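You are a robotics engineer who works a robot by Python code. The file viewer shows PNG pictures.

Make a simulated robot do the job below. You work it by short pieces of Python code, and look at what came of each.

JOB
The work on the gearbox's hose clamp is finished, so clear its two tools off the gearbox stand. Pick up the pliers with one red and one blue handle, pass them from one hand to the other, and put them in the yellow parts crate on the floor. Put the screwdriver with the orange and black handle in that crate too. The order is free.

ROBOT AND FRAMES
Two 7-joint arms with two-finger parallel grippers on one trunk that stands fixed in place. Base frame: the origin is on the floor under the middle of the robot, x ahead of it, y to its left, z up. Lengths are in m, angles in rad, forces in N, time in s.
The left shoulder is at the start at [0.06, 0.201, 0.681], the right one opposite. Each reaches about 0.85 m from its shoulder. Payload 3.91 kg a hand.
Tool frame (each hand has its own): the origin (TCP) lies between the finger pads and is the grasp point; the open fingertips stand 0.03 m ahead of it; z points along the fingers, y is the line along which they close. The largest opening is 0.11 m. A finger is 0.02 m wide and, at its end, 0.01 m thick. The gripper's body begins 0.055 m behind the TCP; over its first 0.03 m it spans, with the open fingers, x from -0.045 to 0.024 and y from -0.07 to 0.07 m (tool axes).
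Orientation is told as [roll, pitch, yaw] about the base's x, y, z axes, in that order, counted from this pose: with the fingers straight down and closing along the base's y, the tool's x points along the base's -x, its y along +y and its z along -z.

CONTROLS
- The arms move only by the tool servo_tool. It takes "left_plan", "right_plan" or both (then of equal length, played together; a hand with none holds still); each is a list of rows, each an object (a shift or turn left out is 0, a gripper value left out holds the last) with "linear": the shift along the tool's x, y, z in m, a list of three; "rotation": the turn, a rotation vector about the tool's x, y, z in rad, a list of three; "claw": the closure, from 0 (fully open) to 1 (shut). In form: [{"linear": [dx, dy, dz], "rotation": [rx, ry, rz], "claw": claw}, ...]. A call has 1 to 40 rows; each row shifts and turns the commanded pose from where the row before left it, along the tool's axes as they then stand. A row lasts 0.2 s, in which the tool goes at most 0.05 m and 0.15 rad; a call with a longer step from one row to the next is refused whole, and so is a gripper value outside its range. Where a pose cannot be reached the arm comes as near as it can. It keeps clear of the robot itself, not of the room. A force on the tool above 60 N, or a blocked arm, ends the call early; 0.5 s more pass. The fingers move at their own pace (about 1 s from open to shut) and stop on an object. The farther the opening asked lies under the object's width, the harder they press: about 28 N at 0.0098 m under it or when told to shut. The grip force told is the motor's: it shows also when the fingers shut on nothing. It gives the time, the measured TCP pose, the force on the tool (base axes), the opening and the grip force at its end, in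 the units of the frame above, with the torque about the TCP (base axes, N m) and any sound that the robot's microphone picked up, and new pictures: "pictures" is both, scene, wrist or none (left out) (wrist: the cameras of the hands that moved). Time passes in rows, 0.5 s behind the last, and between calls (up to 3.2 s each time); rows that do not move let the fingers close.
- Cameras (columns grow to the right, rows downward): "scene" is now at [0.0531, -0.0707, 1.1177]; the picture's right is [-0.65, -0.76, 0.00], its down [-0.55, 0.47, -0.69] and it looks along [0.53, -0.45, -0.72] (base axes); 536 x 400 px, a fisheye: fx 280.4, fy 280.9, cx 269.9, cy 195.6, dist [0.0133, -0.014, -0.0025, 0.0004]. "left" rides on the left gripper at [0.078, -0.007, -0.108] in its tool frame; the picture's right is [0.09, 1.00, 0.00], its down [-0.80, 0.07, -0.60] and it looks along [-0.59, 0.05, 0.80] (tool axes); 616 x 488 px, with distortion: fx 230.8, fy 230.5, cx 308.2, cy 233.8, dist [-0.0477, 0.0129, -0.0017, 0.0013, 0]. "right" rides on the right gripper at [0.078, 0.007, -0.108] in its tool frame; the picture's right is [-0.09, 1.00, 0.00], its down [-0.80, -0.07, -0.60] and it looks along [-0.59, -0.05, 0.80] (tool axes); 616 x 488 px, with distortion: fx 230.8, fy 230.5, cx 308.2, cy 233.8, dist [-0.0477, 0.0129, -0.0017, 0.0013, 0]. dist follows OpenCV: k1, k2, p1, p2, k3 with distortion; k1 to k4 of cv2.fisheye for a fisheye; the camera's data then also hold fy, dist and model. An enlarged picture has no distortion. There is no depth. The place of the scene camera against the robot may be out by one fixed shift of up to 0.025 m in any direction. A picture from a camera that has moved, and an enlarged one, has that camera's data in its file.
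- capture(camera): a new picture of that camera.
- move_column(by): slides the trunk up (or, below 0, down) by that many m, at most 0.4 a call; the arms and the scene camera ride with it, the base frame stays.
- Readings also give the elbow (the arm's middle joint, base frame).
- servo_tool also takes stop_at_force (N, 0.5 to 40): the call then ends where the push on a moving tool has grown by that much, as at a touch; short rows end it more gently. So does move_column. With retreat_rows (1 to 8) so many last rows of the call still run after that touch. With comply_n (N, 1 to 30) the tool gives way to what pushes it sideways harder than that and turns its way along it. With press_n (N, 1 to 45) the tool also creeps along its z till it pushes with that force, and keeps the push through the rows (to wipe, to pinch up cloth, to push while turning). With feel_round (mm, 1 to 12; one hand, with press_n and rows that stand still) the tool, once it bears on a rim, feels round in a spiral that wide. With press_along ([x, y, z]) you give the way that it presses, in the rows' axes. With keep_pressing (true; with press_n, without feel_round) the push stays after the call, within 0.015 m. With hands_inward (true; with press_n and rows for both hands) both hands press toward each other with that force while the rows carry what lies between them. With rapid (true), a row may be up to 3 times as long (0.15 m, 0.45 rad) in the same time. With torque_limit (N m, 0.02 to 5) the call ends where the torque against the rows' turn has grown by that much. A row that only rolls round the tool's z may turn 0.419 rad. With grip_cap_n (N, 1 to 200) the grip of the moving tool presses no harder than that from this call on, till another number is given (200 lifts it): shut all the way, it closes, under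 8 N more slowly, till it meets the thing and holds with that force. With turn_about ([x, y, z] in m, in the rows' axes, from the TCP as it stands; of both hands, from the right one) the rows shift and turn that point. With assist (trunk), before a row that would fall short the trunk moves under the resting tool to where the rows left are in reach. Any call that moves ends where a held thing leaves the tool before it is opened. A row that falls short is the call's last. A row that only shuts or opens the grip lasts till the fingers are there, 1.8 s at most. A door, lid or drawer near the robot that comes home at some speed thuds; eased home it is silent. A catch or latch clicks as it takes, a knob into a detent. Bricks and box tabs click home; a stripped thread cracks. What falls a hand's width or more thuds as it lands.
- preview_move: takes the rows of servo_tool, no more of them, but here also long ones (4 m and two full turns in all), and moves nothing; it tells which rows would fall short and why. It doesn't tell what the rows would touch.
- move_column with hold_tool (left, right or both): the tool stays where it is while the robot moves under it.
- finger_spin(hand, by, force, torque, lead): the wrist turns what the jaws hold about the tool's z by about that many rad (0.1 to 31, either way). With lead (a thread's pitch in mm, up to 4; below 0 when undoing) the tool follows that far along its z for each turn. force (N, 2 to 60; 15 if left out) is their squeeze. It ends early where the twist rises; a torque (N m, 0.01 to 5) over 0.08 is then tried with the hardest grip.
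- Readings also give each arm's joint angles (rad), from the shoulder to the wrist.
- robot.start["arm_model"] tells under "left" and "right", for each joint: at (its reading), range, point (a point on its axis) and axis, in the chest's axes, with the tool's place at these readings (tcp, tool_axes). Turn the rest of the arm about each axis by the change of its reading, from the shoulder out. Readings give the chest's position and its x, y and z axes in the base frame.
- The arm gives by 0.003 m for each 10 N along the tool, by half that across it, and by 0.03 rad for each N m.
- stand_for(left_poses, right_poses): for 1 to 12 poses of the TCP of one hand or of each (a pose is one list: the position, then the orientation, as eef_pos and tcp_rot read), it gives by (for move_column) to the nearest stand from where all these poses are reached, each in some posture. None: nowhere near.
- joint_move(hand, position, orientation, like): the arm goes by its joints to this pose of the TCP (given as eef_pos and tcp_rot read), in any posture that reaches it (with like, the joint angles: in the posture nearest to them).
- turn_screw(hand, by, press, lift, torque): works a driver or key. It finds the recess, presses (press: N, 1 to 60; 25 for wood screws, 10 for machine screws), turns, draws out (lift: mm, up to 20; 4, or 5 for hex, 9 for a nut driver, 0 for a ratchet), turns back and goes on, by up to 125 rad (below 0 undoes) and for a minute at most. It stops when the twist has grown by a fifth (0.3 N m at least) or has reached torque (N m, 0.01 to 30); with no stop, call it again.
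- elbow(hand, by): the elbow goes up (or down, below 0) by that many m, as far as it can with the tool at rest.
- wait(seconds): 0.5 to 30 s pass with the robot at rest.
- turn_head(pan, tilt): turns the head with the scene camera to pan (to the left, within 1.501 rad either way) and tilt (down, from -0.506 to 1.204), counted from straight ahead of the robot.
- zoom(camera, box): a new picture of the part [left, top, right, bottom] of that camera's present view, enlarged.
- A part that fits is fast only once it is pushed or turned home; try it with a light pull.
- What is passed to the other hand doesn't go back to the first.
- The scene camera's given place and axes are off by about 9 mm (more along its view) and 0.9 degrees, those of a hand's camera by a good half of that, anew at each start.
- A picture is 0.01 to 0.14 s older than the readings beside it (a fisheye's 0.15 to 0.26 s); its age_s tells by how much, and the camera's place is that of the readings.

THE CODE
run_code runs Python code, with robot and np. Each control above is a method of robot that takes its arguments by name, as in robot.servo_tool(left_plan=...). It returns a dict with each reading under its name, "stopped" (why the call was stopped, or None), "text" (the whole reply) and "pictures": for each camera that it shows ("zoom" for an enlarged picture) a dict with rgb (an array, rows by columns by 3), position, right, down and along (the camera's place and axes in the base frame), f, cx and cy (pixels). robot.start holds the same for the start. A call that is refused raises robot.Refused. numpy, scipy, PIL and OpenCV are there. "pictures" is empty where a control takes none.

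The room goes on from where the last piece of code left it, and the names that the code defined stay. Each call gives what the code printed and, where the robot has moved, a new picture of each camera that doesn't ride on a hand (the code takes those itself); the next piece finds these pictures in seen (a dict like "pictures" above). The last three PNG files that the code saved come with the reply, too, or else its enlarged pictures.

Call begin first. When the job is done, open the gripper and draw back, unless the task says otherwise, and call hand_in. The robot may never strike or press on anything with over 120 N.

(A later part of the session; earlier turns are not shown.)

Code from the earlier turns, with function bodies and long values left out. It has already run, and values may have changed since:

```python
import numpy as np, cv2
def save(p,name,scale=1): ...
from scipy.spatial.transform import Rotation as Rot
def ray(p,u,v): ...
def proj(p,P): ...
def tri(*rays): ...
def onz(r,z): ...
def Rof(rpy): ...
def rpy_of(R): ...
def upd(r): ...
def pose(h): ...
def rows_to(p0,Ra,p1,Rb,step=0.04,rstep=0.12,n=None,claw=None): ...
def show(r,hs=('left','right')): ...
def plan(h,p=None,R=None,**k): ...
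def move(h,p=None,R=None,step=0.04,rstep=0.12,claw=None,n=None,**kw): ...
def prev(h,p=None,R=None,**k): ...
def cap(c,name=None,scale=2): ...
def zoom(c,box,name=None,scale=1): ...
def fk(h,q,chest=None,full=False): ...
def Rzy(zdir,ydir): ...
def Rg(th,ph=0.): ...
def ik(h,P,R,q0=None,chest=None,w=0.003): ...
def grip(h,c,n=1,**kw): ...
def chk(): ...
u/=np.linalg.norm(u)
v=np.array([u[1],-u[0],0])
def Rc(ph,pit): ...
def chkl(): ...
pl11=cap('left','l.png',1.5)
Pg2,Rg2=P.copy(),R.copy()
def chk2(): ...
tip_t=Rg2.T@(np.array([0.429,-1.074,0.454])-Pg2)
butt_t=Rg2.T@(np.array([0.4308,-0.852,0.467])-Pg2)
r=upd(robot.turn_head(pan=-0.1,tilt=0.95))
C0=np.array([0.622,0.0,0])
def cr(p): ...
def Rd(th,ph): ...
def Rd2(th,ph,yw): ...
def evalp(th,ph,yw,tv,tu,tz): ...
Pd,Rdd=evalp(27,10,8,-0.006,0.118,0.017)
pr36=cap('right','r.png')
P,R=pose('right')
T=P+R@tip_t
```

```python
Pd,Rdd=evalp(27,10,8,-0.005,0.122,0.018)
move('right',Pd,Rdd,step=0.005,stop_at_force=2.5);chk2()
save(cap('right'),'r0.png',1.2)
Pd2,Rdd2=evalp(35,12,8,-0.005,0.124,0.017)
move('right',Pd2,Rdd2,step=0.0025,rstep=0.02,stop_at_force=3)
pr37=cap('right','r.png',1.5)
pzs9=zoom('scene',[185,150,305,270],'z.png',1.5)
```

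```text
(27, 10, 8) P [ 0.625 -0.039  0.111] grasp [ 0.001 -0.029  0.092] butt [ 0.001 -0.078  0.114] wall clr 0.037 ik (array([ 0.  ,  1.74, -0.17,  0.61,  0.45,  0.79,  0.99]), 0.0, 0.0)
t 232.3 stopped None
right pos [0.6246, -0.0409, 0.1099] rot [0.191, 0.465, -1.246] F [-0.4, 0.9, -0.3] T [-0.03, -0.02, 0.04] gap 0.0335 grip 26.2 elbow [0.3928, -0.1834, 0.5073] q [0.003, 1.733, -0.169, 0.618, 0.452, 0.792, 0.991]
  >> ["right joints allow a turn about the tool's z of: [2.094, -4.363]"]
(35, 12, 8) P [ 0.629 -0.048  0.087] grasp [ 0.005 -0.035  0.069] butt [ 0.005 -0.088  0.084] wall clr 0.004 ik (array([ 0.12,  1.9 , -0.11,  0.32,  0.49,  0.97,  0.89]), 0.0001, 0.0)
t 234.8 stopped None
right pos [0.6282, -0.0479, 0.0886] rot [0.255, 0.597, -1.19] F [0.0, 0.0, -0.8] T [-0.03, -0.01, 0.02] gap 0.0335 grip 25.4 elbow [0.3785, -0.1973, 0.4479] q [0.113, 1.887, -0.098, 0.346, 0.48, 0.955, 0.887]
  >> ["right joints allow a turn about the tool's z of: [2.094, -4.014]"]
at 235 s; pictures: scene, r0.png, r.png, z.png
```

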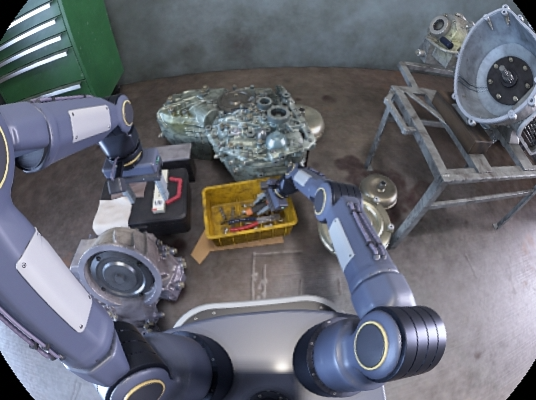

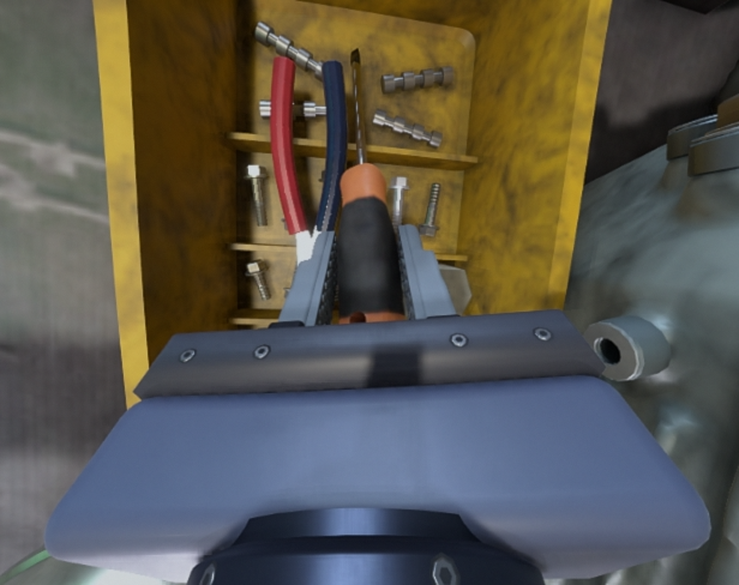

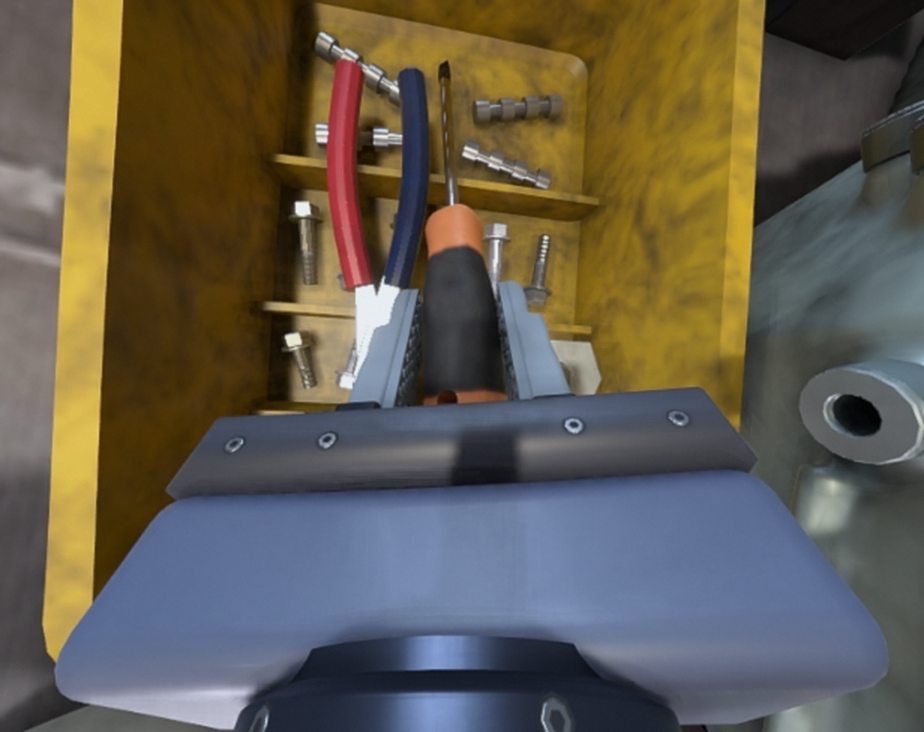

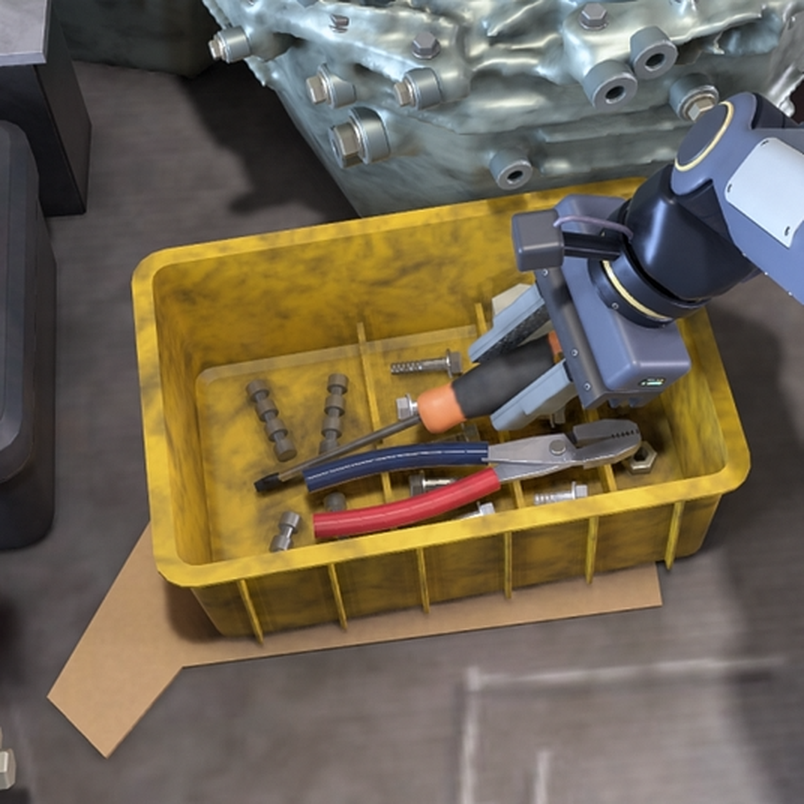

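```python
P,R=pose('right')
move('right',P+[0,0,-0.013]+u*0.002,R,step=0.0013,stop_at_force=2.5)
grip('right',0.665,n=2)
r=upd(robot.wait(seconds=1));show(r,('right',))
grip('right',0.61,n=2)
save(cap('right'),'r0.png',1.2)
P,R=pose('right')
move('right',P+[-0.003,0,0.03],R,step=0.004,stop_at_force=4)
save(cap('right'),'r.png',1.2)
```

```text
t 236.9 stopped stopped in row 8 (right hand): the force on the tool changed by as much as was asked; the commanded pose now lies on the row's line, as far along as the tool got
right pos [0.6303, -0.046, 0.0821] rot [0.254, 0.602, -1.188] F [-0.8, -0.4, -0.6] T [-0.05, -0.03, -0.03] gap 0.0335 grip 25.7 elbow [0.3741, -0.199, 0.4352] q [0.12, 1.925, -0.099, 0.284, 0.476, 0.977, 0.895]
  >> ["right joints allow a turn about the tool's z of: [2.094, -4.014]", "stopped in row 8 (right hand): the force on the tool changed by as much as was asked; the commanded pose now lies on the row's line, as far along as the tool got"]
t 237.9 stopped None
right pos [0.6303, -0.0462, 0.0826] rot [0.251, 0.594, -1.19] F [0.6, 0.6, 0.7] T [-0.01, 0.01, 0.06] gap 0.0364 grip 0.2 elbow [0.3742, -0.1967, 0.437] q [0.117, 1.92, -0.103, 0.291, 0.473, 0.974, 0.902]
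  >> ["right joints allow a turn about the tool's z of: [2.094, -4.014]"]
t 238.9 stopped None
right pos [0.6303, -0.0463, 0.0826] rot [0.251, 0.594, -1.19] F [0.0, 0.0, 0.3] T [-0.01, -0.01, -0.03] gap 0.0365 grip 0.0 elbow [0.3742, -0.1967, 0.437] q [0.117, 1.92, -0.105, 0.293, 0.473, 0.974, 0.902]
t 239.9 stopped None
right pos [0.6302, -0.0462, 0.0826] rot [0.249, 0.594, -1.192] F [0.3, 0.1, 0.0] T [0.02, 0.0, 0.0] gap 0.0422 grip 0.0 elbow [0.3754, -0.1955, 0.4368] q [0.117, 1.92, -0.105, 0.291, 0.473, 0.976, 0.904]
  >> ["right joints allow a turn about the tool's z of: [2.094, -4.014]"]
t 241.9 stopped None
right pos [0.6261, -0.0465, 0.111] rot [0.249, 0.594, -1.192] F [0.4, -0.1, 0.7] T [-0.02, -0.02, -0.03] gap 0.0422 grip 0.0 elbow [0.39, -0.2067, 0.4875] q [0.093, 1.768, -0.082, 0.539, 0.485, 0.885, 0.866]
  >> ["right joints allow a turn about the tool's z of: [2.269, -4.014]"]
at 242 s; pictures: scene, r0.png, r.png
```

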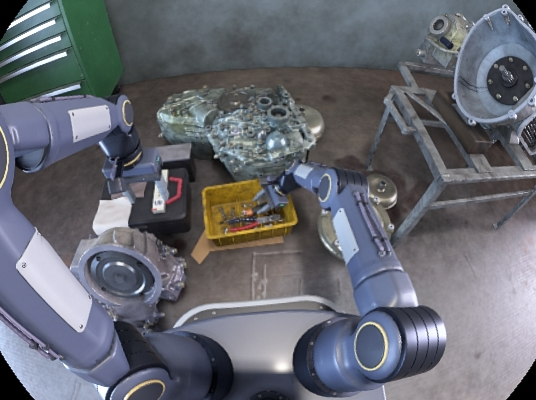

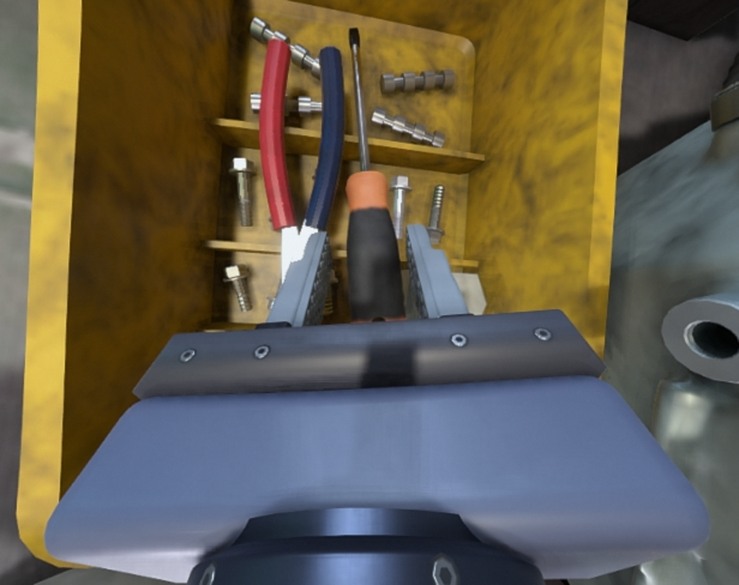

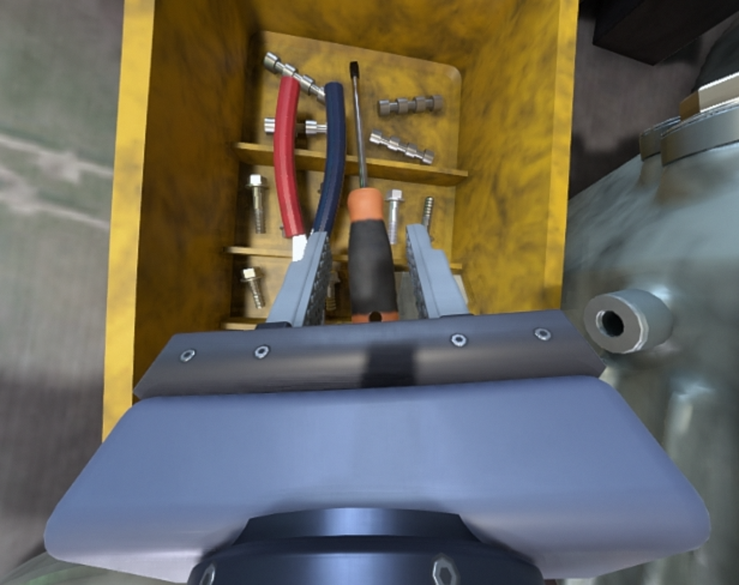

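```python
P,R=pose('right')
move('right',P+[-0.04,0,0.13],R,step=0.015)
move('right',[0.44,-0.24,0.50],Rof([0,0,0]),step=0.03,claw=0.0)
grip('left',0.0)
c1=zoom('scene',[185,150,305,270])
r=upd(robot.wait(seconds=5));show(r)
c2=zoom('scene',[185,150,305,270],'z.png',1.8)
print('change',np.abs(c1['rgb'].astype(int)-c2['rgb']).mean())
move('right',[0.36,-0.30,0.52],Rof([0,0,0]),step=0.03)
r=upd(robot.move_column(by=0.12))
move('right',[0.42,-0.12,0.62],Rof([0,0,0]),step=0.03)
r=upd(robot.turn_head(pan=-0.705,tilt=0.803))
c3=zoom('scene',[200,10,440,310],'z2.png',1.8)
```

```text
t 244.8 stopped None
right pos [0.5848, -0.0472, 0.2411] rot [0.249, 0.594, -1.192] F [-0.7, 0.5, 0.0] T [-0.02, -0.01, 0.01] gap 0.0422 grip 0.0 elbow [0.3867, -0.2381, 0.6429] q [0.019, 1.295, -0.04, 1.178, 0.511, 0.712, 0.834]
  >> ["right joints allow a turn about the tool's z of: [2.443, -4.712]"]
t 247.7 stopped None
right pos [0.4398, -0.2413, 0.5002] rot [0.006, -0.006, 0.001] F [-0.1, -1.0, -0.2] T [-0.02, 0.02, 0.0] gap 0.1098 grip 0.1 elbow [0.1718, -0.2897, 0.8656] q [-0.225, 0.351, -0.241, 1.785, -0.309, 1.03, 0.157]
  >> ["right joints allow a turn about the tool's z of: [4.014, -3.316]"]
t 248.4 stopped None
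left pos [0.4208, 0.2198, 0.4989] rot [0.0, 0.005, -0.006] F [0.2, 0.1, 0.6] T [0.03, -0.03, 0.0] gap 0.1095 grip 0.2 elbow [0.1651, 0.2215, 0.8821] q [-0.749, 0.426, -0.833, 1.854, -0.047, 0.983, -0.014]
  >> ["left joints allow a turn about the tool's z of: [3.316, -4.014]"]
t 253.4 stopped None
left pos [0.4208, 0.2199, 0.499] rot [0.0, 0.005, -0.006] F [-0.8, 0.1, 0.0] T [-0.01, 0.04, 0.0] gap 0.1095 grip 0.0 elbow [0.1651, 0.2215, 0.8821] q [-0.749, 0.426, -0.833, 1.854, -0.049, 0.983, -0.014]
right pos [0.44, -0.2412, 0.5] rot [0.006, -0.004, 0.0] F [0.0, 0.4, -0.2] T [0.0, 0.0, 0.03] gap 0.1098 grip 0.1 elbow [0.1742, -0.2872, 0.8647] q [-0.225, 0.353, -0.241, 1.784, -0.307, 1.031, 0.159]
change 1.1874686734239253
t 254.6 stopped None
right pos [0.3627, -0.3002, 0.519] rot [0.0, -0.005, -0.001] F [-0.4, -0.2, 0.0] T [0.01, -0.02, -0.03] gap 0.1098 grip 0.1 elbow [0.0874, -0.314, 0.8758] q [-0.162, 0.08, -0.295, 1.983, -0.374, 1.056, 0.047]
  >> ["right joints allow a turn about the tool's z of: [2.967, -2.967]"]
t 258.5 stopped None
right pos [0.4198, -0.1197, 0.6218] rot [-0.003, 0.0, -0.002] F [0.4, 0.7, -0.2] T [-0.01, 0.02, 0.0] gap 0.1098 grip 0.0 elbow [0.1856, -0.2489, 0.9897] q [-0.461, 0.428, -0.147, 1.827, -0.323, 1.028, 0.511]
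  >> ["right joints allow a turn about the tool's z of: [3.665, -4.189]"]
at 260 s; pictures: scene, z.png, z2.png
```

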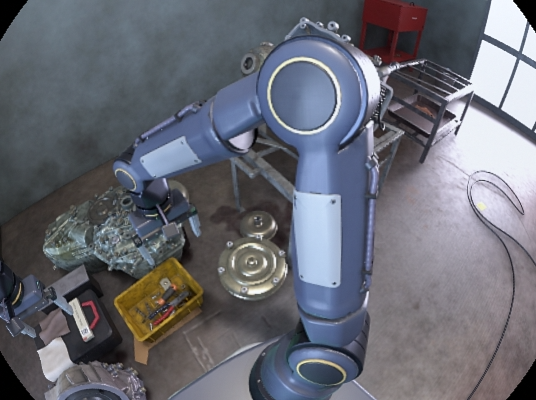

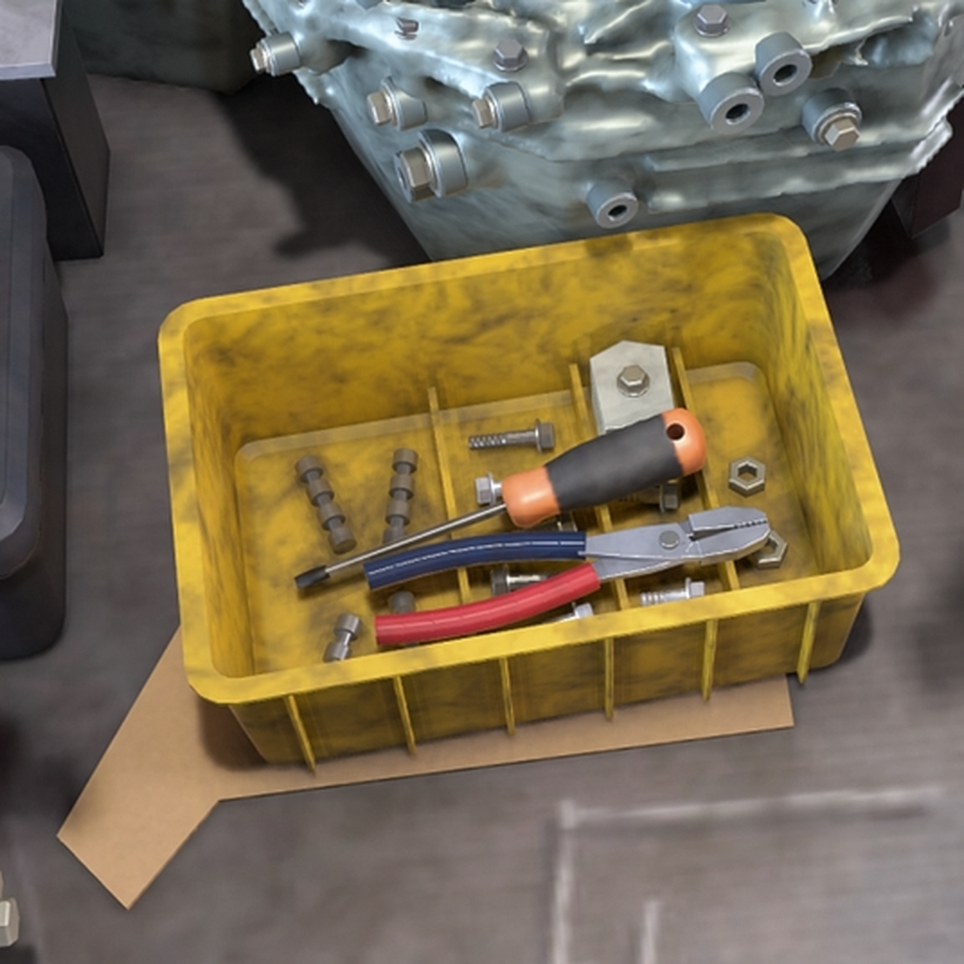

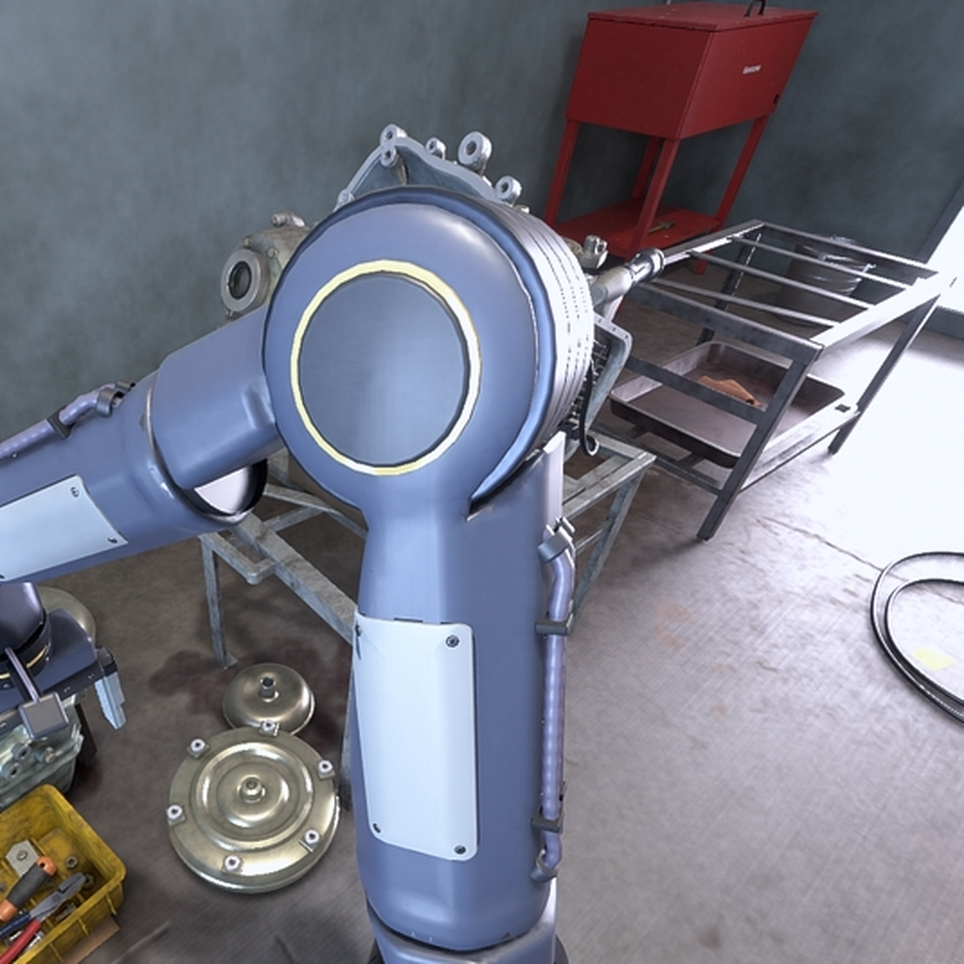

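Request:
hand_in()

```text
Handed in.
```

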